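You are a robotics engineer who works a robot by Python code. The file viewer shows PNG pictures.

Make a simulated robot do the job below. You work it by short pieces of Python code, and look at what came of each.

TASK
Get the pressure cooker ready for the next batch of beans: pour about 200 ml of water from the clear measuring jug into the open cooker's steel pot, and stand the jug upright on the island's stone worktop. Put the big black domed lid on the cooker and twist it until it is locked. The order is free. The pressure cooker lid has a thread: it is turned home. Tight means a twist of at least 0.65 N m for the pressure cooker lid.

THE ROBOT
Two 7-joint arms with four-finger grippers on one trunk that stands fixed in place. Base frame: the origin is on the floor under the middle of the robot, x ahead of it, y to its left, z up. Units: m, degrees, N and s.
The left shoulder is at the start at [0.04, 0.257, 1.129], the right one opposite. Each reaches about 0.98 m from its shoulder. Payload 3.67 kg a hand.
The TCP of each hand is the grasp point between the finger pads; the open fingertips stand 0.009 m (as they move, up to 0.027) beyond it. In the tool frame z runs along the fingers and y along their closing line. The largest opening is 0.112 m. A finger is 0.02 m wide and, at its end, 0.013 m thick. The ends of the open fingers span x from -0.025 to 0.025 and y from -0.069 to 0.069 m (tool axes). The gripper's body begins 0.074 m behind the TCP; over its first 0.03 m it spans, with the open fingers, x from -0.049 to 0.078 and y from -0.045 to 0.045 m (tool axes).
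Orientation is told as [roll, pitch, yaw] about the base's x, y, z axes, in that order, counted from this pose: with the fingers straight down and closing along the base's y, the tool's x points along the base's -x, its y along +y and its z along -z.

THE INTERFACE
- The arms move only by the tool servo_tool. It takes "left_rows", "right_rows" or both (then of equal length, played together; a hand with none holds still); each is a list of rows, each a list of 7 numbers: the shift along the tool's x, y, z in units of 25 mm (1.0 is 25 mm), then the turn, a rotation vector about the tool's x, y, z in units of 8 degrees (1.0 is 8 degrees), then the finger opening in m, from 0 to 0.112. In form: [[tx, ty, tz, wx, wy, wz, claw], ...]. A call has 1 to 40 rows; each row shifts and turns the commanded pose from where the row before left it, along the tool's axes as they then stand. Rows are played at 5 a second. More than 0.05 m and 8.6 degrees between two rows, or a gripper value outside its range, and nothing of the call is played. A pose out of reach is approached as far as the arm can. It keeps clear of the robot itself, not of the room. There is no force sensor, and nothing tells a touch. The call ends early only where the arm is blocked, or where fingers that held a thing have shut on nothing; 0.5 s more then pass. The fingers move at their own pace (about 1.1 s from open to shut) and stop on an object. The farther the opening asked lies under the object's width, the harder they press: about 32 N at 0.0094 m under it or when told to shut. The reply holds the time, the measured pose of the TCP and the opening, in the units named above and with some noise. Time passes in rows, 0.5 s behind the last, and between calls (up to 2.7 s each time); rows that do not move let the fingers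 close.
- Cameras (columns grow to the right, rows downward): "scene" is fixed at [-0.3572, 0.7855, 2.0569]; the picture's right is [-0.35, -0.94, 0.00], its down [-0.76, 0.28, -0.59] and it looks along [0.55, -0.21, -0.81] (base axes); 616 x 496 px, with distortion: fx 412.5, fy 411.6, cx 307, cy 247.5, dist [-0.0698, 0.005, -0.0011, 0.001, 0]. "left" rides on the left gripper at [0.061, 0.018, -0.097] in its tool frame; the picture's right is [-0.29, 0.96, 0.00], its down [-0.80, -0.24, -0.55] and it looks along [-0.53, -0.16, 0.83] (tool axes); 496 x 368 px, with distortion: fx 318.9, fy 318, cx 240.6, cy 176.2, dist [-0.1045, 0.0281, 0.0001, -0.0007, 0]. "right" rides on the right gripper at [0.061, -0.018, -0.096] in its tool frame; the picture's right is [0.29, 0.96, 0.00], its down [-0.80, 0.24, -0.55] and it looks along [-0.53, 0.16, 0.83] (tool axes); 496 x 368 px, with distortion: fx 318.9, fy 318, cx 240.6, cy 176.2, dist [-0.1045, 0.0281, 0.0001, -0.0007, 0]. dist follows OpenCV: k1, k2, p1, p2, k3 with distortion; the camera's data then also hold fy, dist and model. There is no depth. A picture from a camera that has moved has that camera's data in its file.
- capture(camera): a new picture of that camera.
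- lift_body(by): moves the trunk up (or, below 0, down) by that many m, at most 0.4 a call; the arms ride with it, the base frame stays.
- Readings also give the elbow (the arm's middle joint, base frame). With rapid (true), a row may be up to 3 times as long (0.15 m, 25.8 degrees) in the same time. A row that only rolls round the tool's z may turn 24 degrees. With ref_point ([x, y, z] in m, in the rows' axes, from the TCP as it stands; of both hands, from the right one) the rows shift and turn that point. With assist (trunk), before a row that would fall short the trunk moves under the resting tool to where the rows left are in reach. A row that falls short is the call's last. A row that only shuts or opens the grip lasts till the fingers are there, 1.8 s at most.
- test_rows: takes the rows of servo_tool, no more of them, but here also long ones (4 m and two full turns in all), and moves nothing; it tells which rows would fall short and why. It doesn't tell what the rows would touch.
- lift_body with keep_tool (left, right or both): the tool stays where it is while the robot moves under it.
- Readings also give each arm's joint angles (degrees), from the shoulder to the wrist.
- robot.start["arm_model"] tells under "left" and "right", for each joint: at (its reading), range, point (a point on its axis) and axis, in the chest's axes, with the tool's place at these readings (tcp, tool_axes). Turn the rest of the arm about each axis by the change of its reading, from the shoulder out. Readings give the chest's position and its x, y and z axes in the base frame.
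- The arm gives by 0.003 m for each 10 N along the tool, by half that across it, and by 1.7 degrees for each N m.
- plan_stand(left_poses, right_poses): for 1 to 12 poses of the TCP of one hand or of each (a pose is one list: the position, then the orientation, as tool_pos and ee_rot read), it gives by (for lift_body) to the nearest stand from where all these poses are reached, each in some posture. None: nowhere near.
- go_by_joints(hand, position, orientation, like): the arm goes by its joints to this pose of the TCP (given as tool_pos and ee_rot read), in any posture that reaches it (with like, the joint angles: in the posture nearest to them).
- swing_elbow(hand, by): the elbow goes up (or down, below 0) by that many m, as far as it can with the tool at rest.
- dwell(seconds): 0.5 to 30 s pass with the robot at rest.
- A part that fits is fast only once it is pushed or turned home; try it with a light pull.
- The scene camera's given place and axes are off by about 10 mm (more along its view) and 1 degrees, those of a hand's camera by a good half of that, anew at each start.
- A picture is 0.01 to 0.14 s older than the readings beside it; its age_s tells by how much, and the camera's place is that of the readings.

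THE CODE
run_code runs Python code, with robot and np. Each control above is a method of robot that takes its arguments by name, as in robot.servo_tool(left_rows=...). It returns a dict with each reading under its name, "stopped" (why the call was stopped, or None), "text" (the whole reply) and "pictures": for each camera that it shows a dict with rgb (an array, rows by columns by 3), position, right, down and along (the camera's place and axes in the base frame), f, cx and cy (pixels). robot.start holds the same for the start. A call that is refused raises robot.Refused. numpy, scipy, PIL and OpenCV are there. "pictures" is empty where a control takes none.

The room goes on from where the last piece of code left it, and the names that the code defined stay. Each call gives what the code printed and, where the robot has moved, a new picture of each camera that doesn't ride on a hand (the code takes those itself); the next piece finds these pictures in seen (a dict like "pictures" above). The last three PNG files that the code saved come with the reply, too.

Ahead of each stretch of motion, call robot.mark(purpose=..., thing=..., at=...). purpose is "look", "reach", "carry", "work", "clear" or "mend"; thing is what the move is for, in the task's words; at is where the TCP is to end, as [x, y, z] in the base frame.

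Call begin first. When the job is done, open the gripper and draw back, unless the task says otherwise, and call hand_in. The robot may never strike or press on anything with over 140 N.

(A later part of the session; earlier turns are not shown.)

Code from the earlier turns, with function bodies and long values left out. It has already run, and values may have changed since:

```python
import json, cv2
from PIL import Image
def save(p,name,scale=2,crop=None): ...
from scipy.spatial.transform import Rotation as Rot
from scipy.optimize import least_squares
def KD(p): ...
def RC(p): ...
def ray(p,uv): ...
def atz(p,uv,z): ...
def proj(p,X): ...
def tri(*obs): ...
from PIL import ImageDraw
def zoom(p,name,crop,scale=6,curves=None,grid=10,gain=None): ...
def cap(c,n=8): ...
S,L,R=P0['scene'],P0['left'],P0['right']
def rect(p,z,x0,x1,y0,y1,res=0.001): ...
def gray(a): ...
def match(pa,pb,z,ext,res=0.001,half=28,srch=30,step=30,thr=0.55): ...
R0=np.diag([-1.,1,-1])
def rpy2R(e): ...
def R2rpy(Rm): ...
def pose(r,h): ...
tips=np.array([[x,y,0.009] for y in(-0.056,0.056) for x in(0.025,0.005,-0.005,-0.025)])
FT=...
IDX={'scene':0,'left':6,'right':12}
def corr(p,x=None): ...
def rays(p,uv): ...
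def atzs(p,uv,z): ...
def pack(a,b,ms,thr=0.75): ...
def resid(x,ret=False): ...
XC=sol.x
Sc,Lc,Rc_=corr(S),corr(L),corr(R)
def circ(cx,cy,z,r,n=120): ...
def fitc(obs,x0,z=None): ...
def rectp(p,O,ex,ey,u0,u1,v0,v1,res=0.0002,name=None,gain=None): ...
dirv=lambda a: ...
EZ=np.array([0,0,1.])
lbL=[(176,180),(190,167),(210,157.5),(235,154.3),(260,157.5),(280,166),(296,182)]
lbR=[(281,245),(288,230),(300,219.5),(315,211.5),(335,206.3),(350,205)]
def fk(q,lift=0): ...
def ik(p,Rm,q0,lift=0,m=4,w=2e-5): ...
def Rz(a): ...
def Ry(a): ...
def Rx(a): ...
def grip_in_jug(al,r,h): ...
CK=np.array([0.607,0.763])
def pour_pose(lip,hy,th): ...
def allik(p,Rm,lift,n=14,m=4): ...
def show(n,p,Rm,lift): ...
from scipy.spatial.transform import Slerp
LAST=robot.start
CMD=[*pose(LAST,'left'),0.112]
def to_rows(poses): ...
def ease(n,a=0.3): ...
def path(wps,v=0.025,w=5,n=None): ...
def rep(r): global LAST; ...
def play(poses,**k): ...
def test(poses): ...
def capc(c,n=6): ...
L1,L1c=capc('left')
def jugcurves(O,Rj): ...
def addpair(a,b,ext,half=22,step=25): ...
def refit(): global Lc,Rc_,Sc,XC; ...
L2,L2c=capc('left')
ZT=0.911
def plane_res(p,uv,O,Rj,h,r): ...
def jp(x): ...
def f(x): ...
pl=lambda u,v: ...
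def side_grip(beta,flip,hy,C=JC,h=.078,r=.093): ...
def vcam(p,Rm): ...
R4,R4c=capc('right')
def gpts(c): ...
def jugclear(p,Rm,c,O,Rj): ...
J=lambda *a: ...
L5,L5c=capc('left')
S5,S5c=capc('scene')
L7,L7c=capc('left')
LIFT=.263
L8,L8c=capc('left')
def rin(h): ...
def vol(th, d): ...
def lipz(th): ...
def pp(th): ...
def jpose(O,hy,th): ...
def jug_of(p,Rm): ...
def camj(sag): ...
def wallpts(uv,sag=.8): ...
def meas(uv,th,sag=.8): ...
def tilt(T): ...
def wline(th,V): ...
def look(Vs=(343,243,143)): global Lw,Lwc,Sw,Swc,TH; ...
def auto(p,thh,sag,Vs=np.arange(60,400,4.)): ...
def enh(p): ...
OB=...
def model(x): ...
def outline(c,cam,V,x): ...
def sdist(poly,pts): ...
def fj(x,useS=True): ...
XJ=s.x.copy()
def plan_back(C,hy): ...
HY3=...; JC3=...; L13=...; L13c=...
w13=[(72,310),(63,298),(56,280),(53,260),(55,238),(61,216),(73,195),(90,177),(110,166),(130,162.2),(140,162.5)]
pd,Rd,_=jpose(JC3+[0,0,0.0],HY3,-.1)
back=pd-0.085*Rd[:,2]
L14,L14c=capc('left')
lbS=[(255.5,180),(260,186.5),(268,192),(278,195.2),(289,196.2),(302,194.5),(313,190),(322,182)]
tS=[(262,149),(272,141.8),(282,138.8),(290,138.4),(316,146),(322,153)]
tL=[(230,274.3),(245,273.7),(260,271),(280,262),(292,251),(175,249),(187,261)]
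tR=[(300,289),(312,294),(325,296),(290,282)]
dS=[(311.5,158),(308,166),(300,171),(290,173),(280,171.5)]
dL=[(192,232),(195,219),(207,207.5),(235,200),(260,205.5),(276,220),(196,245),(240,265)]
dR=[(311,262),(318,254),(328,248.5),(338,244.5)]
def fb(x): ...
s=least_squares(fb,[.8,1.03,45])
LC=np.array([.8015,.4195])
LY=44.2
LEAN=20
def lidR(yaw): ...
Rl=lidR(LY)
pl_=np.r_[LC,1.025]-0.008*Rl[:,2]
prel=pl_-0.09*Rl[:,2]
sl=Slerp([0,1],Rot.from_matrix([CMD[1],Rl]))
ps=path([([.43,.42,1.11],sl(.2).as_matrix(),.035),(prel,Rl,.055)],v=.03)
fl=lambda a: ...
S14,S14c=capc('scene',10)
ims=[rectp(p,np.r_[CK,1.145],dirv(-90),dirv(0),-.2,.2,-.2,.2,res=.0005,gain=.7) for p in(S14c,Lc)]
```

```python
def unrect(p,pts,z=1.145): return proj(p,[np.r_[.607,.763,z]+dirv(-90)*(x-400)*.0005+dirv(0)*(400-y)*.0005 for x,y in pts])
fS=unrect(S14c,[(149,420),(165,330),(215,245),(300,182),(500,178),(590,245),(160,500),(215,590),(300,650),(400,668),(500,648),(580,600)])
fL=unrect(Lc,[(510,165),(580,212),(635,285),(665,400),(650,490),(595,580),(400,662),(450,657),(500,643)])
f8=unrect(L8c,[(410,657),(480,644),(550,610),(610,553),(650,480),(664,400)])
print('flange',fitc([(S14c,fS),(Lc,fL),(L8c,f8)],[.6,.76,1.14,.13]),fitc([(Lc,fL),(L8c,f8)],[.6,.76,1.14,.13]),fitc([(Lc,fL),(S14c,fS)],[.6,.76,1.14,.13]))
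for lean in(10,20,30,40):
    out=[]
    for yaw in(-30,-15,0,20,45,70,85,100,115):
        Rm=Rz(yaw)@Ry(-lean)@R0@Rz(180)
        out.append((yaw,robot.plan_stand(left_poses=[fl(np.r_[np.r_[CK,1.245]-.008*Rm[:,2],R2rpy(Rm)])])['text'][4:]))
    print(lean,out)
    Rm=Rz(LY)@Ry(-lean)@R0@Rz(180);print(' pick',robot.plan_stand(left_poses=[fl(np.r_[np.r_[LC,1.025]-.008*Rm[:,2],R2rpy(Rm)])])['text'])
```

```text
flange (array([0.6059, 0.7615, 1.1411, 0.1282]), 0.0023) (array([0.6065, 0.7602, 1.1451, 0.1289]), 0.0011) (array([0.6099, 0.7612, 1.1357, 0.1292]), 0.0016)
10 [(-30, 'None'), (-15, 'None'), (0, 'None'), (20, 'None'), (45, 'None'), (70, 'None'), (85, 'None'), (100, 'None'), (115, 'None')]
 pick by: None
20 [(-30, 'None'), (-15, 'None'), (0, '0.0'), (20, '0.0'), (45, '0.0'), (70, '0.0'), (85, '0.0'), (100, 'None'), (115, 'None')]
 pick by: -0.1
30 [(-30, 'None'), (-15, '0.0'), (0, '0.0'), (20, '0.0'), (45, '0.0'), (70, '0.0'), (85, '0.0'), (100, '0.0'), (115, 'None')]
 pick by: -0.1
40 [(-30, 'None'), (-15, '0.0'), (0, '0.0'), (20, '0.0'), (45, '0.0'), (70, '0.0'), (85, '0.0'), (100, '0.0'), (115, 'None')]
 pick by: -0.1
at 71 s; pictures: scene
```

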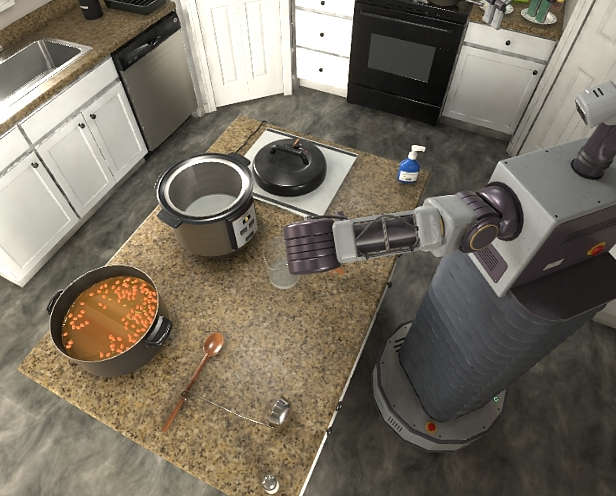

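```python
def polar(p,C,z,r0=.095,r1=.18,gain=.7):
    a=np.radians(np.arange(0,360,.25));rr=np.arange(r1,r0,-.0003)
    A,Rr=np.meshgrid(a,rr);X=np.c_[C[0]+(Rr*np.cos(A)).ravel(),C[1]+(Rr*np.sin(A)).ravel(),np.full(A.size,z)]
    uv=proj(p,X).reshape(A.shape+(2,)).astype(np.float32)
    im=(255*(cv2.remap(p['rgb'],uv[...,0],uv[...,1],cv2.INTER_CUBIC)/255.)**gain).astype(np.uint8)
    im=Image.fromarray(im);d=ImageDraw.Draw(im)
    for r_ in np.arange(np.ceil(r0*100),r1*100):
        y=(r1-r_/100)/.0003;d.text((0,y-5),str(int(r_)),fill=(255,255,0))
        for x in range(0,1440,40): d.ellipse([x-1,y-1,x+1,y+1],fill=(255,0,0))
    for x in range(0,360,30): d.text((x*4,0),str(x),fill=(255,255,0))
    return np.array(im)
Image.fromarray(np.vstack([polar(p,[.609,.7612],1.138) for p in(S14c,Lc,L8c)])).save('a.png')
for a,b in((L8,S14),(L8,L),(L,S14),(L14,S14),(L5,S14)):
    ms=[m for m in match(corr(a),corr(b),ZT,(0.1,1.3,0.1,1.1),half=20,srch=8,step=20) if m[2]>.8]
    print(len(ms),np.median([m[3][:2] for m in ms],0) if ms else 0,np.median([m[4][:2] for m in ms],0) if ms else 0)
print('knob',tri((S14c,(246,218.3)),(Lc,(365,36)),(L8c,(171,95.7))))
```

```text
36 [0.292 0.912] [ 0.0001 -0.0067]
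11 [0.652 0.592] [-0.0015 -0.0061]
204 [1.012 0.492] [ 0.0004 -0.0001]
60 [0.332 0.722] [-0.0008 -0.0069]
61 [0.352 0.732] [ 0.0009 -0.0064]
knob (array([0.4754, 0.6693, 1.0889]), [0.0014, 0.0011, 0.0025])
at 71 s; pictures: a.png
```

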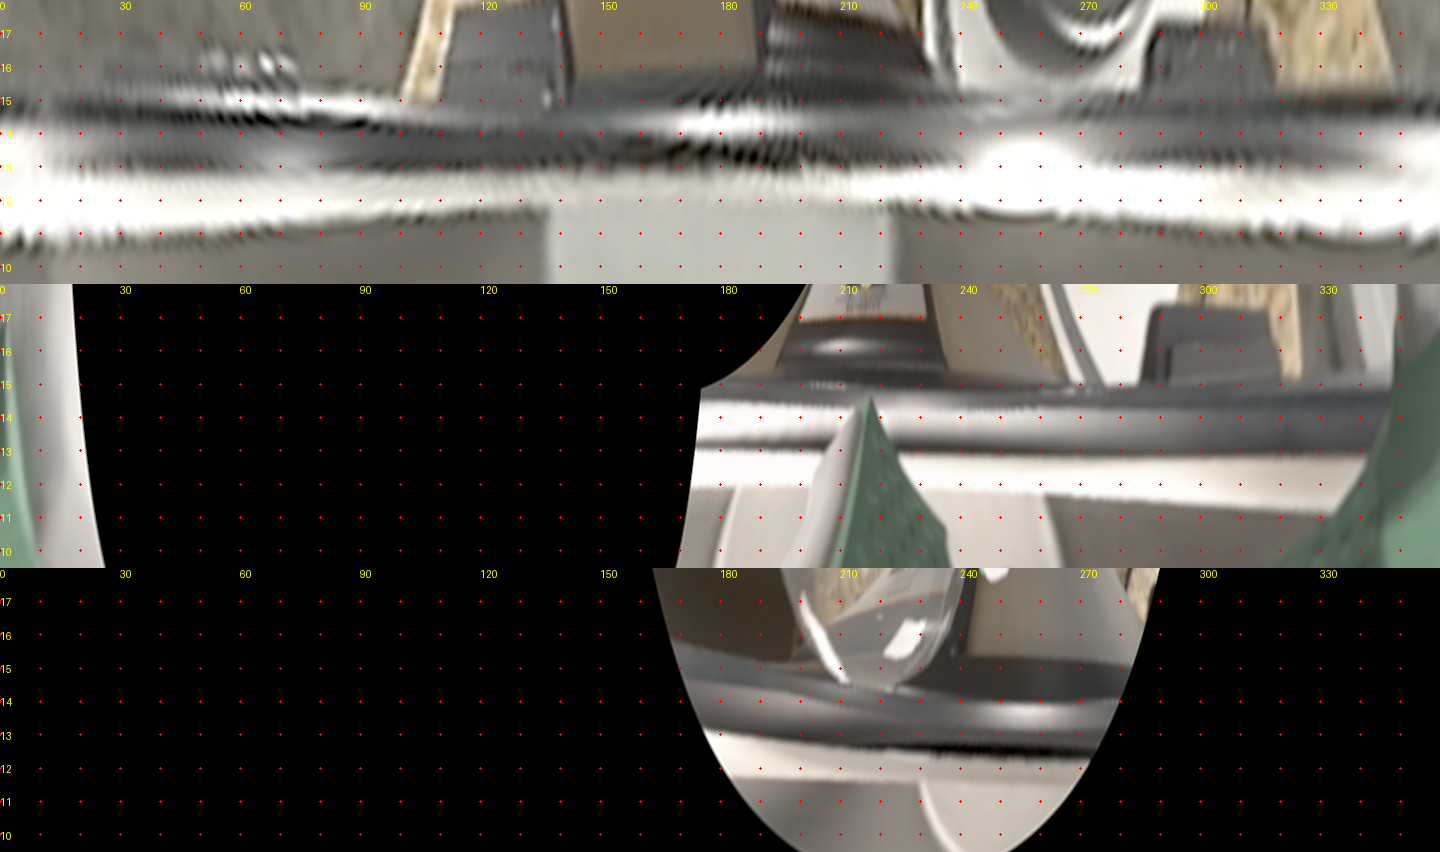

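```python
PICS={'L':L,'R':R,'L1':L1,'L2':L2,'L5':L5,'L8':L8,'L14':L14,'L13':L13,'R4':R4}
def mk(a,b,ext=(0.1,1.3,-0.1,1.1),half=20,step=22):
    ms=[m for m in match(corr(a),corr(b),ZT,ext,half=half,srch=13,step=step) if m[2]>.8]
    if len(ms)<4: return None
    d=np.array([m[4][:2] for m in ms]);md=np.median(d,0)
    ms=[m for m,e in zip(ms,d) if np.linalg.norm(e-md)<.004]
    ms=ms[::max(1,len(ms)//45)]
    return pack(a,b,ms)
PP=[]
for n,p in PICS.items():
    p['name']=n
    for b in([S14,S] if n[0]=='L' else [S14,L]):
        k=mk(p,b)
        if k: PP.append(k)
def adj(p,x,names):
    q=corr(p,x)
    if p.get('name') in names:
        i=21+6*names.index(p['name']);e=x[i:i+6];A=Rot.from_rotvec(e[3:]).as_matrix()
        q['position']=q['position']+e[:3]
        for k in('right','down','along'): q[k]=A@q[k]
    return q
def res2(x,names,ret=False):
    out=[];per=[]
    for a,b,ua,ub in PP:
        e=(atzs(adj(a,x,names),ua,x[18])-atzs(adj(b,x,names),ub,x[18]))[:,:2];out.append(e.ravel()/.0008);per.append(np.linalg.norm(e,axis=1))
    for h,p in(('left',L),('right',R)):
        t,Rm=pose(robot.start,h);tp=tips+np.c_[np.zeros(8),np.sign(tips[:,1])*x[19],np.full(8,x[20])]
        e=proj(corr(p,x),t+tp@Rm.T)-FT[h];out.append(e.ravel()/1.0);per.append(np.linalg.norm(e,axis=1)/1000)
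    sg=np.r_[.007,.007,.012,[np.radians(.7)]*3,[.004]*3,[np.radians(.45)]*3,[.004]*3,[np.radians(.45)]*3]
    out+=[x[:18]/sg,x[19:21]/.001,x[21:]/np.tile([.001]*3+[np.radians(.15)]*3,len(names))]
    return per if ret else np.concatenate(out)
def fit2():
    global XB,NM
    NM=list(PICS);s=least_squares(res2,np.r_[XC[:21],np.zeros(6*len(NM))],args=(NM,),x_scale=.01,loss='soft_l1',f_scale=2);XB=s.x
    print([(len(e),float(round(np.median(e)*1000,2))) for e in res2(XB,NM,True)])
    for k,i in IDX.items(): print(k,XB[i:i+3],np.degrees(XB[i+3:i+6]))
    print(XB[18:21])
    for i,n in enumerate(NM): print(n,XB[21+6*i:24+6*i],np.degrees(XB[24+6*i:27+6*i]).round(2))
fit2()
A=lambda p:adj(p,XB,NM)
print('flange',fitc([(A(S14),fS),(A(L),fL),(A(L8),f8)],[.6,.76,1.14,.13]),fitc([(A(L),fL),(A(L8),f8)],[.6,.76,1.14,.13]),fitc([(A(L),fL),(A(S14),fS)],[.6,.76,1.14,.13]))
```

```text
[(55, 0.36), (65, 0.31), (55, 0.28), (57, 0.12), (23, 0.22), (28, 0.25), (16, 0.25), (19, 0.24), (51, 0.17), (62, 0.16), (26, 0.23), (26, 0.24), (83, 0.15), (54, 0.18), (14, 0.2), (27, 0.22), (57, 0.3), (60, 0.18), (8, 0.83), (8, 0.41)]
scene [ 0.0075 -0.0022 -0.0158] [ 0.1242 -0.1293 -0.2071]
left [-0.0043  0.0011 -0.0022] [0.7339 0.296  0.0828]
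right [ 0.0015 -0.0018 -0.0038] [-0.2514  0.1361  0.4382]
[ 0.9114  0.0007 -0.0013]
L [-0.0001  0.0006  0.0005] [0.06 0.02 0.02]
R [ 0.0002  0.0005 -0.0009] [0.02 0.01 0.  ]
L1 [-0.0005  0.0017  0.0005] [ 0.18  0.01 -0.03]
L2 [0.0007 0.001  0.0008] [ 0.06 -0.05 -0.04]
L5 [ 0.0004 -0.0007 -0.0001] [-0.01  0.01 -0.09]
L8 [-0.0002 -0.0003 -0.0002] [0.04 0.05 0.01]
L14 [ 0.0003 -0.0013 -0.0001] [-0.02 -0.05  0.04]
L13 [-0.0004 -0.0009  0.0005] [-0.07  0.13 -0.04]
R4 [-0.0004 -0.0003 -0.0015] [-0.02  0.01  0.03]
flange (array([0.6092, 0.7645, 1.1399, 0.1299]), 0.0018) (array([0.6117, 0.7676, 1.1406, 0.1333]), 0.0006) (array([0.6125, 0.7648, 1.1363, 0.1303]), 0.0018)
at 71 s; pictures: none, as the robot has not moved
```

```python
XC=XB[:21].copy();CK=np.array([.611,.765])
Lc,Rc_,S5c,S14c=A(L),A(R),A(S5),A(S14)
print(fitc([(S5c,lbS),(Lc,lbL),(Rc_,lbR)],[.8,.4,.92,.13]),fitc([(S5c,tS),(Lc,tL),(Rc_,tR)],[.8,.4,.96,.13]),fitc([(S5c,dS),(Lc,dL),(Rc_,dR)],[.8,.4,.96,.08]),least_squares(fb,[.8,1.03,45]).x)
LC=np.array([.802,.422]);LEAN=30
Rl=lidR(LY);pl_=np.r_[LC,1.025]-0.008*Rl[:,2];prel=pl_-0.10*Rl[:,2]+[0,0,.02]
sl=Slerp([0,1],Rot.from_matrix([CMD[1],Rl]))
w1_=([.47,.41,1.08],sl(.25).as_matrix(),.035)
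ps=path([w1_,(prel,Rl,.055)],v=.03)
t=test(ps);t=test(ps+[(pl_,Rl,.05)])
qn=np.array(LAST['left_joint angles'])
q1,e=ik(np.array(w1_[0]),w1_[1],qn,LIFT);print(q1,e)
for n,p in(('pre',prel),('grasp',pl_)): show(n,p,Rl,LIFT)
```

```text
(array([0.803 , 0.4226, 0.9255, 0.1476]), 0.0012) (array([0.8051, 0.4202, 0.9699, 0.1358]), 0.0014) (array([0.8016, 0.4242, 0.9886, 0.0861]), 0.0013) [ 0.8016  1.0261 44.1435]
19 every row is in reach
20 every row is in reach
[ 12.7307  73.1565 -38.1967 133.7459  12.8367 -92.8887 -82.193 ] 1.1688840379296289e-05
pre [0.763 0.384 1.139]
   [  91.   42. -100.   71.   64.  -74. -100.] [0.32 0.47 1.39]
   [  51.  -14.   26.   71.  -42.  -86. -159.] [0.33 0.19 1.2 ]
grasp [0.799 0.419 1.032]
   [  98.   25. -143.   51.   97.  -46. -103.] [0.37 0.39 1.41]
   [  98.   25. -143.   51.   97.  -46. -103.] [0.37 0.39 1.41]
   [  83.   34. -104.   51.   66.  -60. -106.] [0.35 0.43 1.35]
   [  72.   34.  -80.   51.   50.  -67. -110.] [0.34 0.43 1.3 ]
   [  68.   33.  -72.   51.   44.  -69. -113.] [0.33 0.42 1.29]
   [  59.   29.  -50.   51.   29.  -74. -119.] [0.32 0.41 1.25]
   [  55.   26.  -39.   51.   21.  -76. -123.] [0.32 0.39 1.23]
   [  49.   12.   -9.   51.   -5.  -77. -136.] [0.32 0.33 1.19]
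   [  49.    1.   13.   51.  -26.  -75. -146.] [0.33 0.27 1.19]
at 71 s; pictures: scene
```

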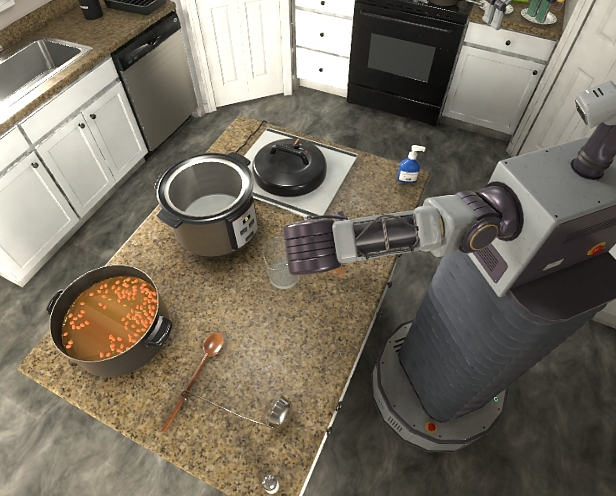

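```python
LC=np.array([.803,.4215])
def lidR(yaw): return Rz(yaw)@Ry(-LEAN)@R0
Rl=lidR(LY);pl_=np.r_[LC,1.026]-0.008*Rl[:,2];prel=pl_-0.07*Rl[:,2]+[0,0,.025]
ps=path([([.46,.42,1.08],sl(.22).as_matrix()@Rz(-38),.033),([.62,.395,1.12],sl(.6).as_matrix()@Rz(-110),.045),(prel,Rl,.055)],v=.03,w=7.4)
rows=np.array(to_rows(ps));print(np.linalg.norm(rows[:,3:6],axis=1).max()*8)
for a in ps[::2]:
    B=a[0]+gpts(a[2])@a[1].T
    print(jugclear(*a,JC3,Rz(HY3)),np.hypot(np.maximum(np.linalg.norm(B[:,:2]-CK,axis=1)-.18,0),np.maximum(B[:,2]-1.15,0)).min().round(3))
t=test(ps+[(pl_,Rl,.05)])
if 'every row' in t:
    robot.mark(purpose='reach',thing='big black domed lid',at=fl(pl_))
    r=play(ps)
    L15,L15c=capc('left')
    bar=np.array([np.r_[LC,1.026]+u*dirv(LY) for u in np.linspace(-.05,.05,11)])
    zoom(L15c,'a.png',(0,0,496,368),3,grid=20,gain=.7,curves=[bar,circ(*LC,.9886,.086),circ(*LC,.97,.136)])
```

```text
7.284349584783406
(0.0235, 0.0246, 0.085) 0.164
(0.0347, 0.0234, 0.092) 0.163
(0.0573, 0.0314, 0.101) 0.162
(0.0882, 0.0566, 0.113) 0.162
(0.1188, 0.0846, 0.124) 0.157
(0.1475, 0.1124, 0.134) 0.149
(0.1685, 0.1421, 0.146) 0.144
(0.1903, 0.1707, 0.157) 0.141
(0.2162, 0.1917, 0.164) 0.139
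(0.238, 0.2146, 0.162) 0.139
(0.2531, 0.23, 0.161) 0.143
(0.2739, 0.2477, 0.162) 0.15
(0.3002, 0.2715, 0.165) 0.161
(0.3272, 0.2967, 0.168) 0.168
(0.3493, 0.3177, 0.171) 0.172
(0.3616, 0.3296, 0.173) 0.175
33 every row is in reach
t 77.3 stopped None pos [0.774  0.3938 1.12  ] rot [0.0, -30.0, 44.0] open 0.0556 q [46.6, 11.7, -6.9, 69.1, -6.8, -92.7, 41.2] elbow [0.3136, 0.3236, 1.1791] trunk [-0.512, 0.002]
  off from command [-0.001  -0.0005  0.0015] [ 0.  -0.  -0.2]
at 77 s; pictures: scene, a.png
```

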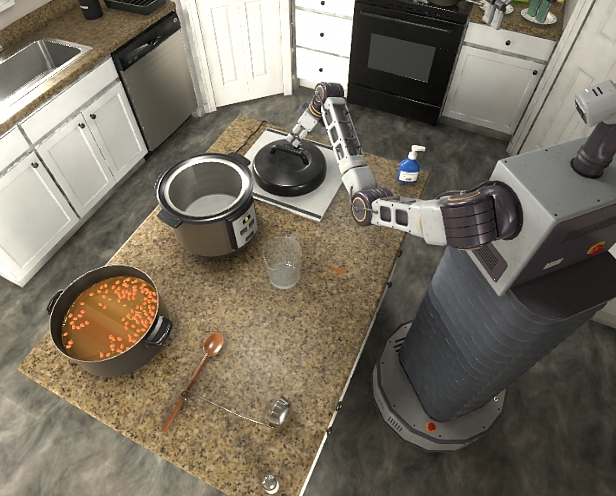

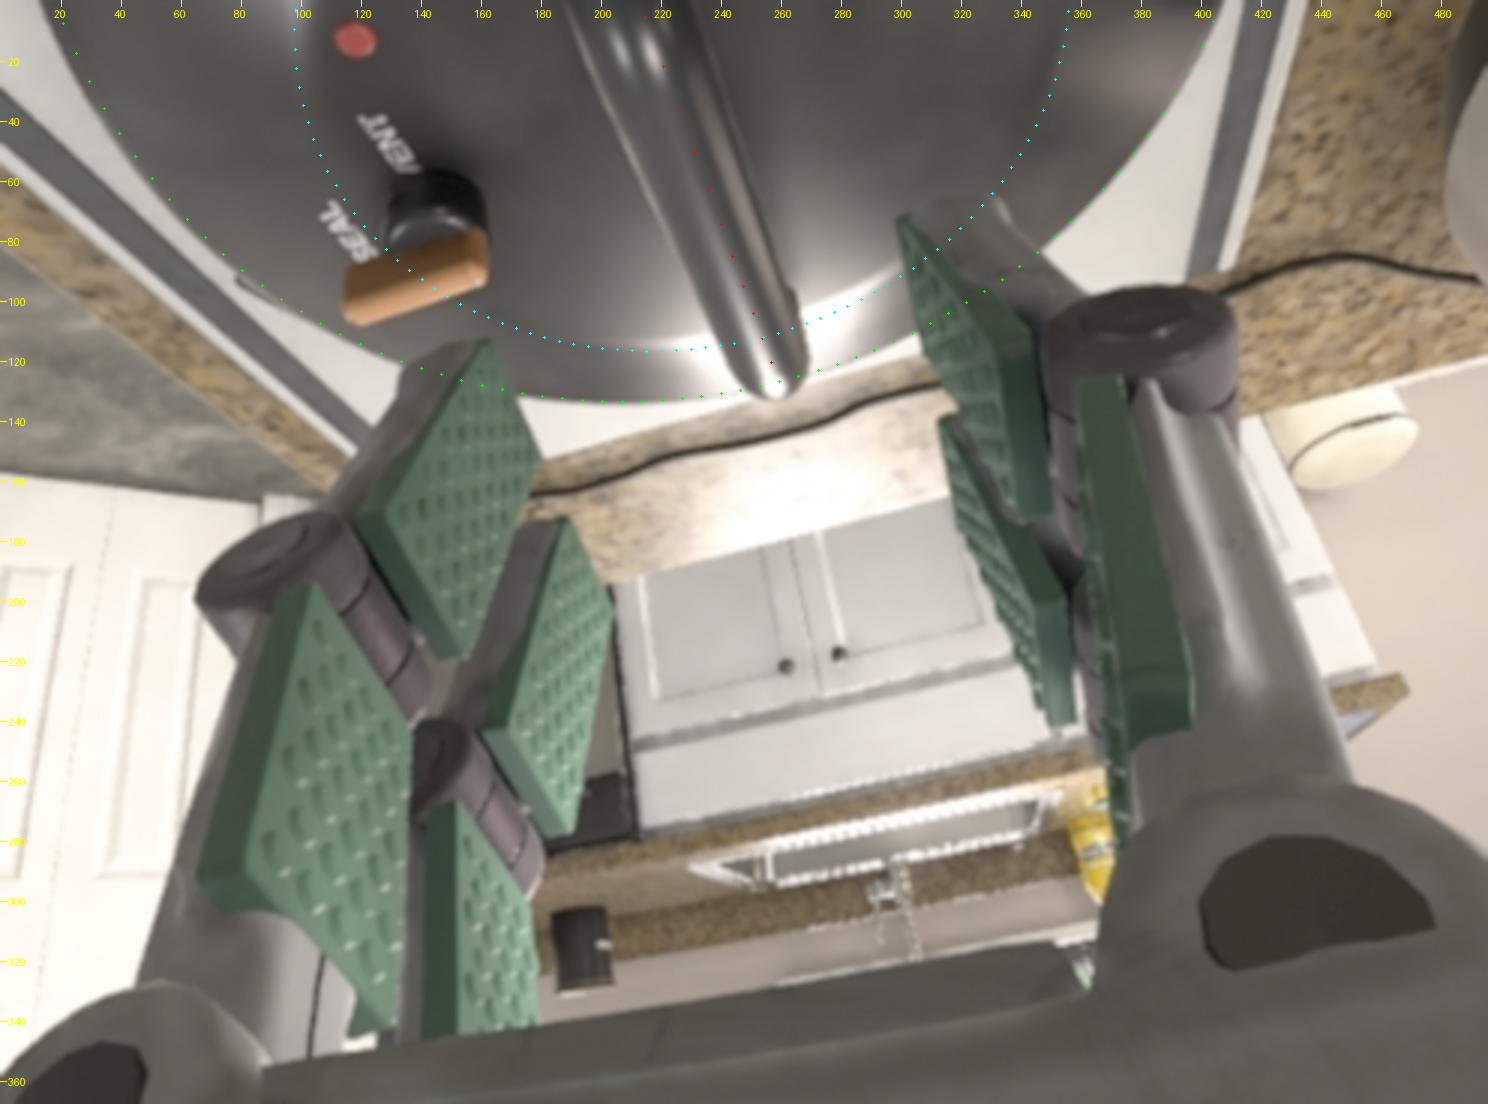

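```python
Rlid=Rz(LY)
for a,b in[((188,2),(229,2)),((214.5,55),(247.5,48)),((239,110),(264,96))]:
    X=[Rlid.T@(atz(L15c,u,1.026)-np.r_[LC,0]) for u in(a,b)];print(X,(X[0]+X[1])/2)
t15=[(14,2),(26,28),(50,61),(100,106),(130,121.5),(180,132.7),(210,133.8),(240,131.5),(290,118),(355,74),(385,37),(404,3)]
print(fitc([(L15c,t15)],[.8,.42,.97,.136],z=.97),fitc([(L15c,t15),(S5c,tS),(Lc,tL),(Rc_,tR)],[.8,.42,.97,.136]))
print('red',tri((Lc,(202,247.3)),(Rc_,(313.3,265.7)),(L15c,(118,12.5)),(S5c,(305.5,151))))
print('valve',Rlid.T@(atz(L15c,(162,78),1.0)-np.r_[LC,0]))
```

```text
[array([-0.0563, -0.0115,  1.026 ]), array([-0.0492,  0.0073,  1.026 ])] [-0.0527 -0.0021  1.026 ]
[array([-0.0204, -0.0099,  1.026 ]), array([-0.0181,  0.0093,  1.026 ])] [-0.0192 -0.0003  1.026 ]
[array([ 0.0329, -0.0093,  1.026 ]), array([0.0258, 0.0106, 1.026 ])] [0.0293 0.0006 1.026 ]
(array([0.8052, 0.4203, 0.97  , 0.1363]), 0.0008) (array([0.8047, 0.4202, 0.9704, 0.1359]), 0.0012)
red (array([0.8153, 0.3494, 0.9875]), [0.0002, 0.0008, 0.0014, 0.0013])
valve [ 0.0063 -0.0556  1.    ]
at 77 s; pictures: none, as the robot has not moved
```

```python
LY=44.8;Rl=lidR(LY);pl_=np.r_[LC+[.001,.0005],1.026]-0.006*Rl[:,2]
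ps=path([(pl_,Rl,.04)],v=.018)+[(pl_,Rl,.026),(pl_,Rl,0.),(pl_,Rl,0.)]
robot.mark(purpose='reach',thing='big black domed lid',at=fl(pl_))
r=play(ps)
L16,L16c=capc('left');T16=pose(LAST,'left');CMDL=list(CMD);S16,S16c=capc('scene')
zoom(L16c,'a.png',(0,0,496,368),3,grid=20,gain=.7,curves=[bar,circ(*LC,.9886,.086),circ(*LC,.97,.136)])
```

```text
t 80.2 stopped None pos [0.8002 0.4197 1.032 ] rot [0.1, -30.0, 44.4] open 0.0209 q [48.0, 11.5, -6.8, 53.5, -7.5, -78.5, 43.2] elbow [0.3195, 0.3226, 1.1872] trunk [-0.512, 0.002]
  off from command [-0.0017 -0.0002  0.0008] [ 0.06  0.06 -0.35]
at 80 s; pictures: scene, a.png
```

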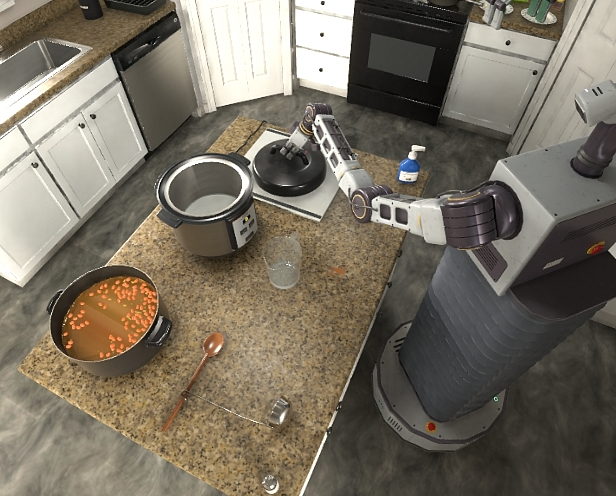

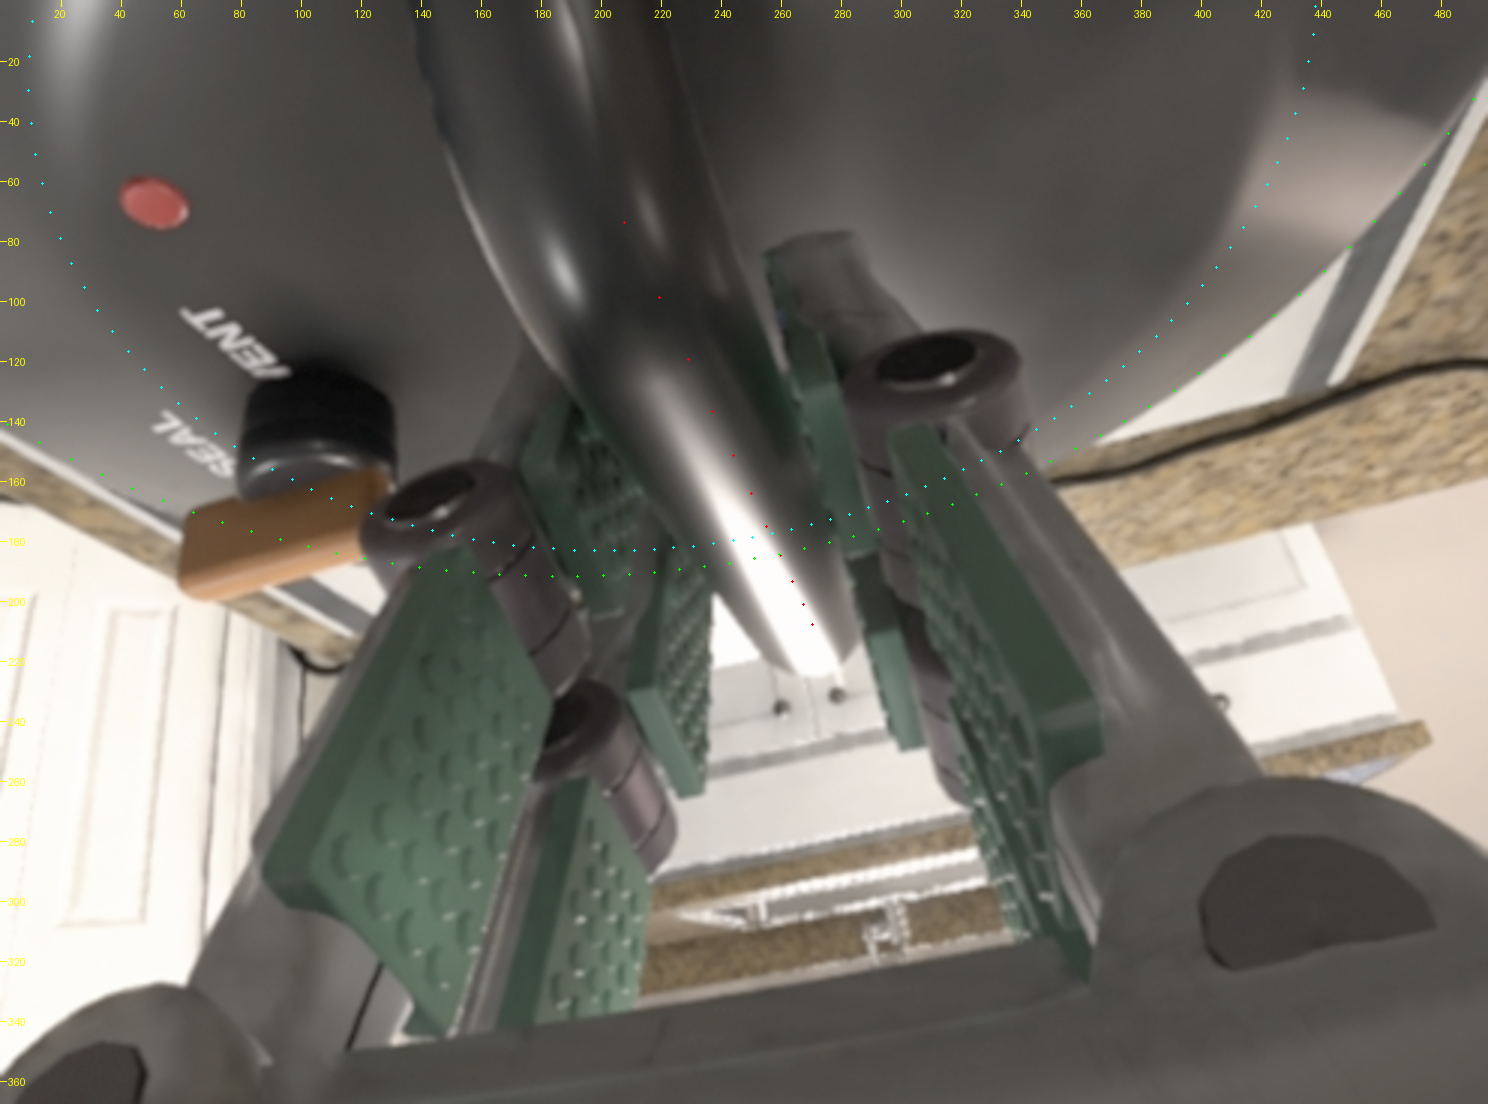

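```python
ZL0=0.92
gl=Rz(LY).T@(CMDL[0]-np.r_[LC,ZL0]);print(gl)
def lpose(C,zb,yaw,c=0.): return np.r_[C,zb]+Rz(yaw)@gl,lidR(yaw),c
for y0 in(95,105,112):
    t=test([lpose(LC,1.05,LY),lpose(LC+[-.03,.02],1.17,55),lpose(CK,1.18,y0),lpose(CK,1.14,y0)]+[lpose(CK,1.135,y) for y in(80,60,40,20,0,-10,-20,-30,-40)])
robot.mark(purpose='carry',thing='big black domed lid',at=fl(lpose(CK,1.14,100)[0]))
r=play(path([lpose(LC,ZL0+.04,LY)],v=.012))
L17,L17c=capc('left')
Image.fromarray(np.vstack([L16['rgb'][:230],L17['rgb'][:230]])).resize((1240,1150),Image.BICUBIC).save('a.png')
```

```text
[-0.0019 -0.0003  0.1112]
13 every row is in reach
13 every row is in reach
13 every row is in reach
t 81.7 stopped None pos [0.8047 0.4196 1.0709] rot [0.3, -29.6, 44.5] open 0.0209 q [50.0, 11.7, -6.5, 56.1, -7.2, -83.3, 41.7] elbow [0.3239, 0.325, 1.1948] trunk [-0.512, 0.002]
  off from command [ 0.0028 -0.0003 -0.0003] [-0.1   0.47 -0.15]
at 82 s; pictures: scene, a.png
```

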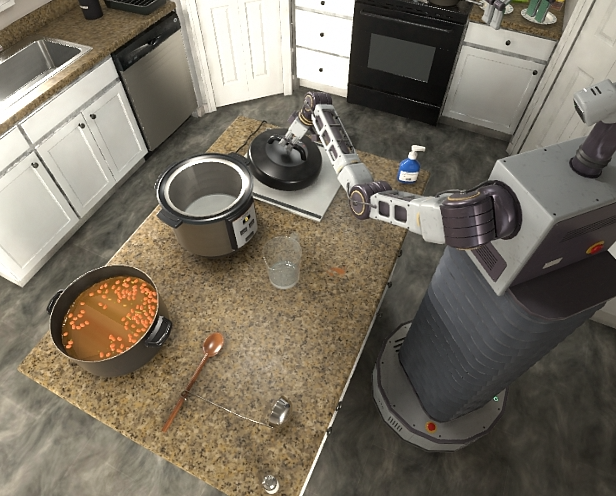

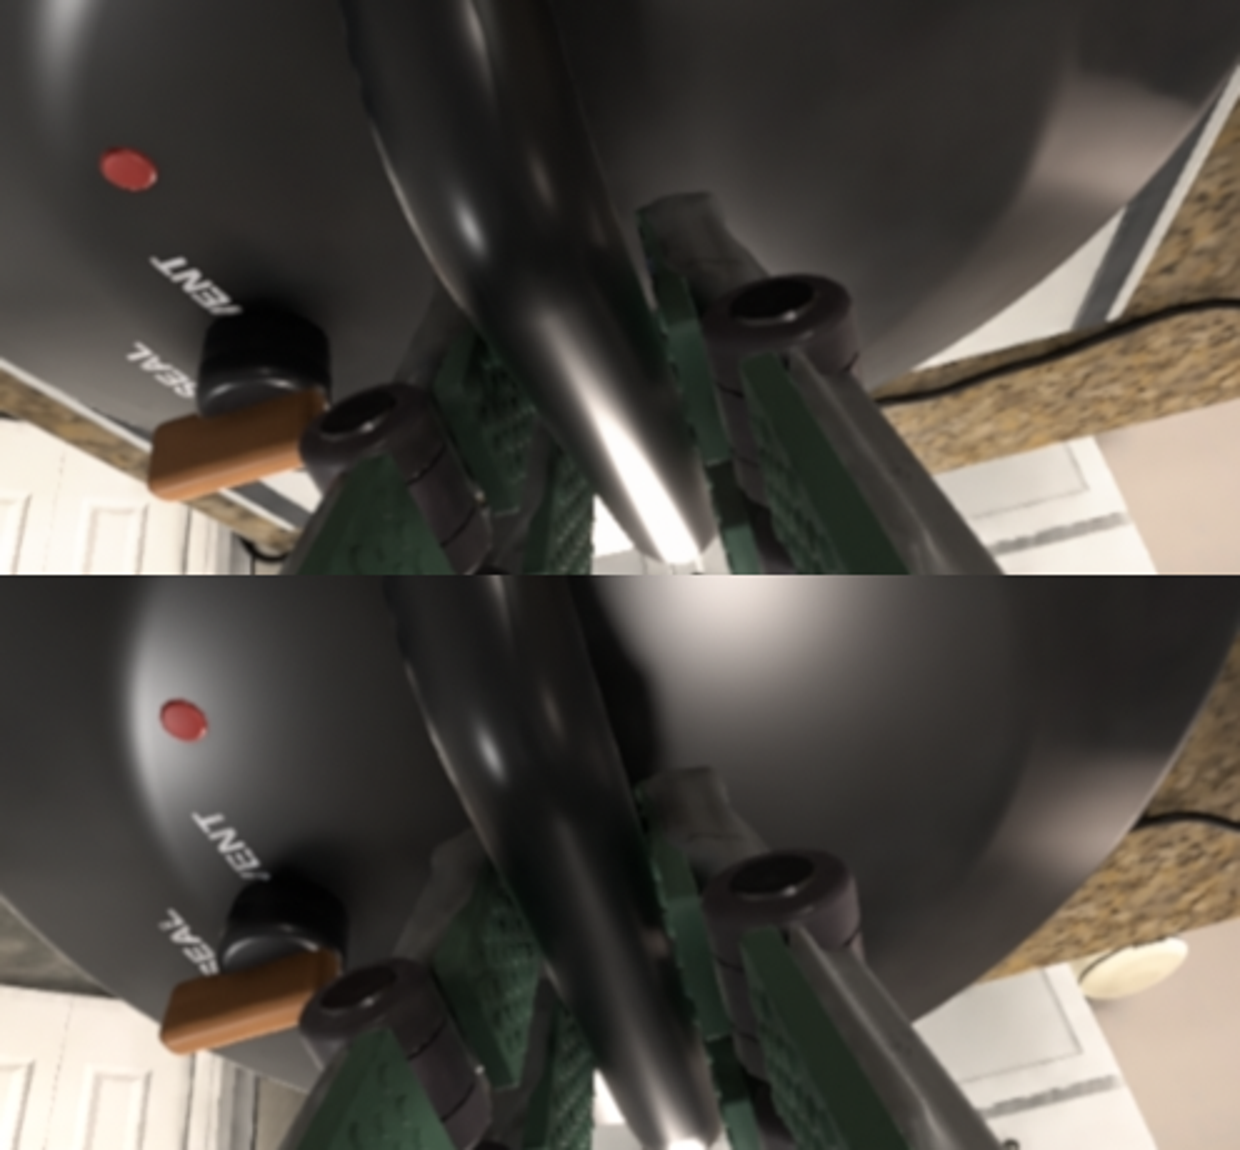

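```python
L17,L17c=capc('left');S17,S17c=capc('scene');R17,R17c=capc('right')
f15=[(118,12.5),(119,39.5),(111,67),(105.5,70),(117,107.5),(114,92)]
f16=[(50.7,67),(60,104),(56,137),(50,143),(64,199),(61,173)]
f17=[(73,57.5),(76.5,102),(71.5,133.5),(66,139.5),(69,190),(66.5,168.5)]
X=[tri((L15c,a),(L16c,b)) for a,b in zip(f15,f16)]
for a in X: print(Rz(LY).T@(a[0]-np.r_[LC,ZL0]),a[1])
FL=np.array([Rz(LY).T@(atz(L16c,u,a[0][2])-np.r_[LC,ZL0]) for u,a in zip(f16,X)])
zoom(L17c,'a.png',(0,0,496,260),3,gain=.7,grid=20)
zoom(S17c,'b.png',(235,110,335,205),11,grid=5,gain=.6)
zoom(R17c,'c.png',(180,100,400,300),5,gain=.7)
```

```text
[-0.0439 -0.0595  0.0696] [0.0005, 0.0005]
[-0.0277 -0.069   0.0709] [0.0006, 0.0006]
[-0.0091 -0.0875  0.0696] [0.0006, 0.0006]
[-0.0092 -0.0912  0.0715] [0.0011, 0.0011]
[ 0.0033 -0.0894  0.0968] [0.0002, 0.0002]
[ 0.0009 -0.091   0.0834] [0.0003, 0.0003]
at 82 s; pictures: a.png, b.png, c.png
```

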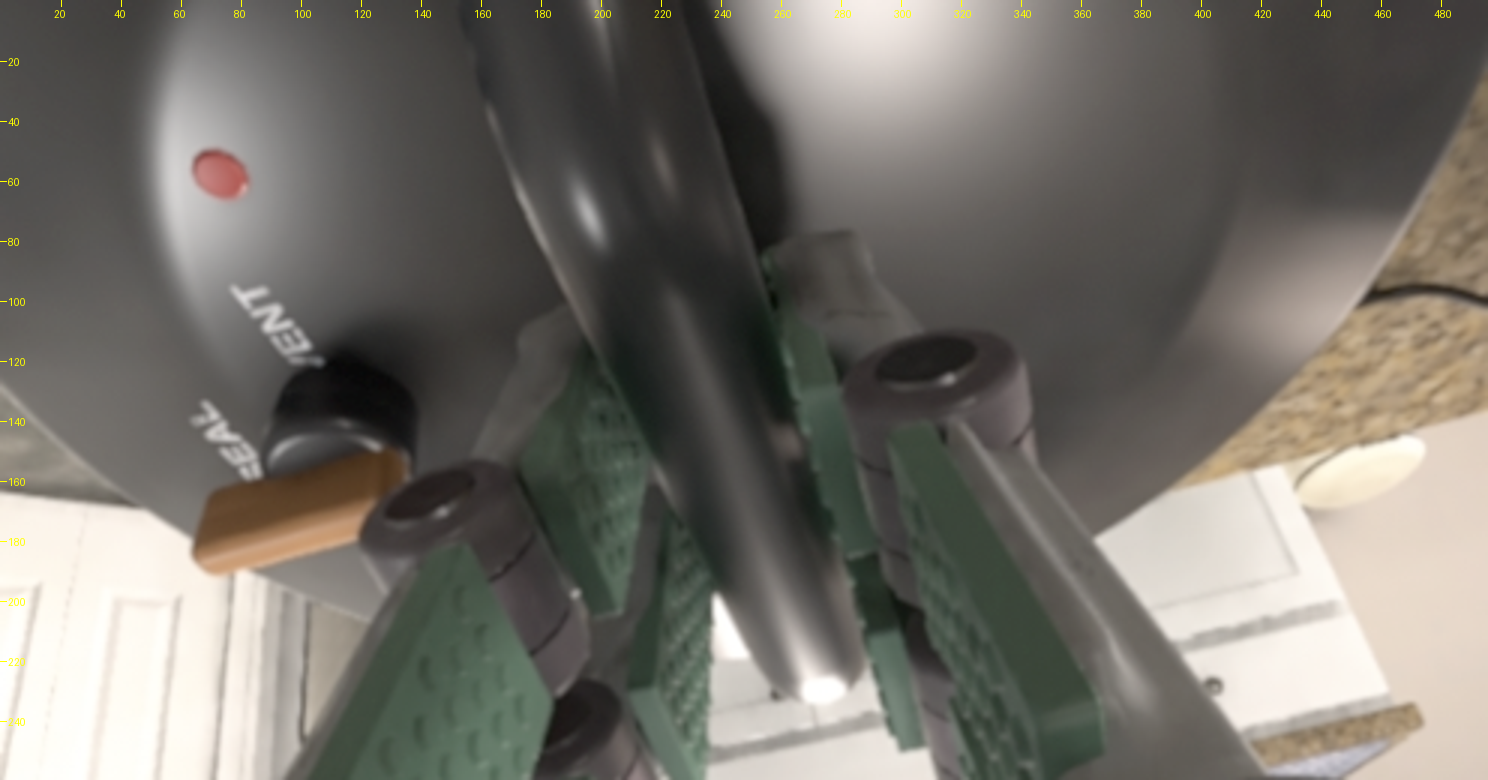

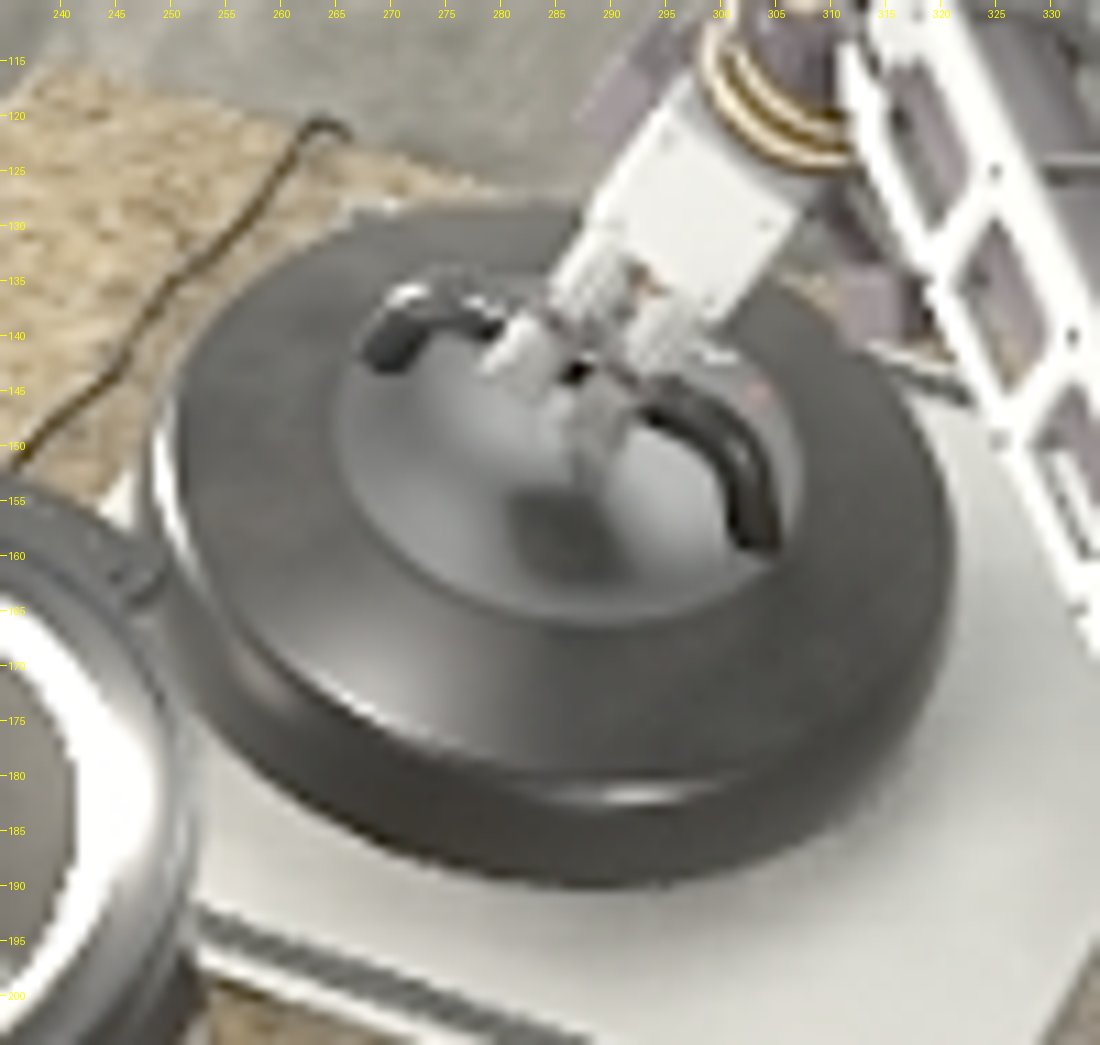

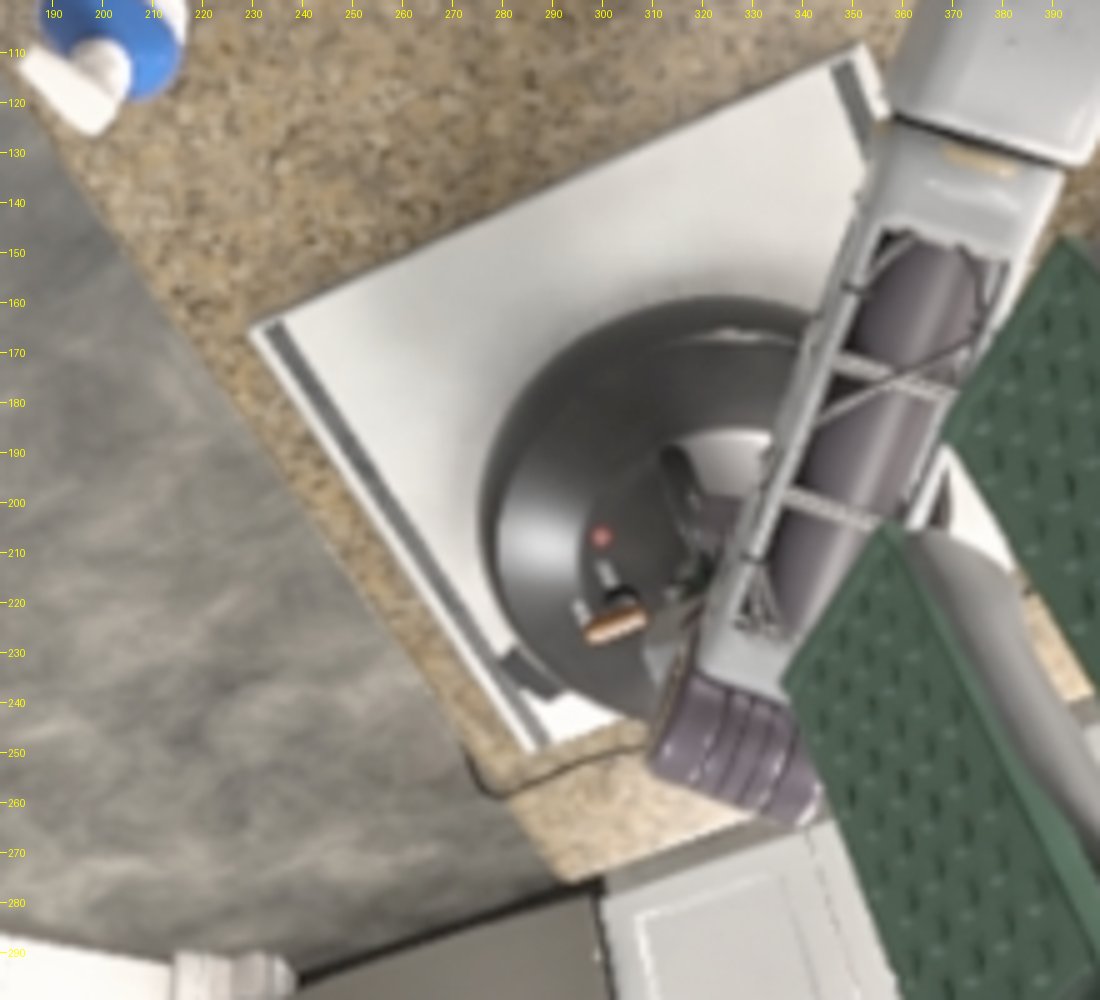

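```python
FL=np.array([Rz(LY).T@(a[0]-np.r_[LC,ZL0]) for a in X])
bias=np.array(f16)-proj(L16c,np.r_[LC,ZL0]+FL@Rz(LY).T)
def lp(x): return np.r_[LC,ZL0]+Rz(LY)@x[:3],Rz(LY)@Rot.from_rotvec(x[3:6]).as_matrix()
def f(x):
    O,Rm=lp(x)
    return np.r_[(proj(L17c,O+FL@Rm.T)+bias-f17).ravel()/1.5,
      plane_res(L17c,[(1,128),(30,157),(60,177),(100,198),(370,174),(410,146),(450,101),(480,52),(494,22)],O,Rm,.05,.136)/.002,
      plane_res(S17c,[(252,170),(259,179),(272,187),(289,190.3),(303,187.5),(314,179)],O,Rm,.0055,.1476)/.002,
      plane_res(S17c,[(255,138),(264,131),(278,127.5),(308,137),(316,146)],O,Rm,.05,.136)/.002,
      plane_res(R17c,[(277,190),(286,175),(300,164.5),(322,158.5),(340,161)],O,Rm,.0055,.1476)/.002,
      (proj(R17c,O+FL[:1]@Rm.T)[0]-(299.7,206.7))/.7,(proj(S17c,O+FL[:1]@Rm.T)[0]-(303.5,145))/.7]
s=least_squares(f,[.02,0,.035,0,-.2,0]);print(s.x[:3],np.degrees(s.x[3:]),s.fun.round(1))
O17,R17m=lp(s.x);print('lowest',(O17+circ(0,0,0,.145)@R17m.T)[:,2].min())
t,Rm=pose(LAST,'left')
for u in(-.03,-.02,-.01,0,.01,.02,.03):
    b=np.array([u,0,.106]);print(u,T16[1].T@(np.r_[LC,ZL0]+Rz(LY)@b-T16[0]),Rm.T@(O17+R17m@b-t))
```

```text
[ 0.0262 -0.0026  0.035 ] [  0.2731 -13.0088   0.0764] [-0.2  1.6  0.1 -2.7 -1.1  1.1 -1.5  0.4 -1.   0.5  1.7  0.   0.8  1.3
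  0.7  0.5 -1.4 -0.  -0.1  0.3  0.8 -3.  -1.4 -0.2  0.2 -1.1 -3.4 -0.3
 -0.4  0.1 -0.5 -1.3  0.4  0.4  0.4  1.   1.   0.3  1.4  0.3  0.2]
lowest 0.9223752553356849
-0.03 [ 0.0262 -0.0009 -0.0082] [ 0.0329 -0.0007  0.0036]
-0.02 [ 0.0175 -0.0008 -0.0032] [ 0.0233 -0.0007  0.0064]
-0.01 [ 0.0088 -0.0007  0.0018] [ 0.0137 -0.0006  0.0093]
0 [ 0.0002 -0.0007  0.0068] [ 0.0041 -0.0006  0.0122]
0.01 [-0.0085 -0.0006  0.0118] [-0.0055 -0.0006  0.015 ]
0.02 [-0.0171 -0.0006  0.0168] [-0.0151 -0.0005  0.0179]
0.03 [-0.0258 -0.0005  0.0218] [-0.0246 -0.0005  0.0207]
at 82 s; pictures: none, as the robot has not moved
```

```python
pv_t=np.array([-.023,0,.020])
piv=CMD[0]+CMD[1]@pv_t
v0=np.array([.0287+.115,0,.1444-.002])
wp=[]
for k in(.25,.5,.75,1):
    Rm=Rz(LY)@Ry(-(30-10*k))@R0
    wp.append((piv+Rz(LY)@(Ry(13*k)@v0-v0)-[0,0,.003*k]-Rm@pv_t,Rm,0.))
print(wp[-1][0]+wp[-1][1]@pv_t)
robot.mark(purpose='mend',thing='big black domed lid',at=fl(wp[-1][0]))
r=play(path(wp,v=.01))
L18,L18c=capc('left');S18,S18c=capc('scene');R18,R18c=capc('right')
LC2=LC+.03*dirv(LY)[:2]+.0026*dirv(LY-90)[:2]
def lidcurves(O,Rm): return [O+c@Rm.T for c in(FL,circ(0,0,.0686,.086),circ(0,0,.05,.136),circ(0,0,.0055,.1476))]
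cv=lidcurves(np.r_[LC2,ZL0],Rz(LY))
zoom(L18c,'a.png',(0,0,496,260),3,gain=.7,grid=20,curves=cv[:3])
zoom(S18c,'b.png',(235,110,335,205),10,grid=5,gain=.6,curves=cv)
```

```text
[0.8432 0.4609 1.0264]
t 83.4 stopped None pos [0.8252 0.4406 1.0387] rot [0.0, -19.8, 44.6] open 0.0211 q [66.7, 11.2, -4.3, 23.2, -3.7, -74.0, 37.7] elbow [0.3711, 0.3222, 1.2838] trunk [-0.512, 0.002]
  off from command [ 0.0022 -0.0003  0.0014] [-0.14  0.14 -0.2 ]
at 83 s; pictures: scene, a.png, b.png
```

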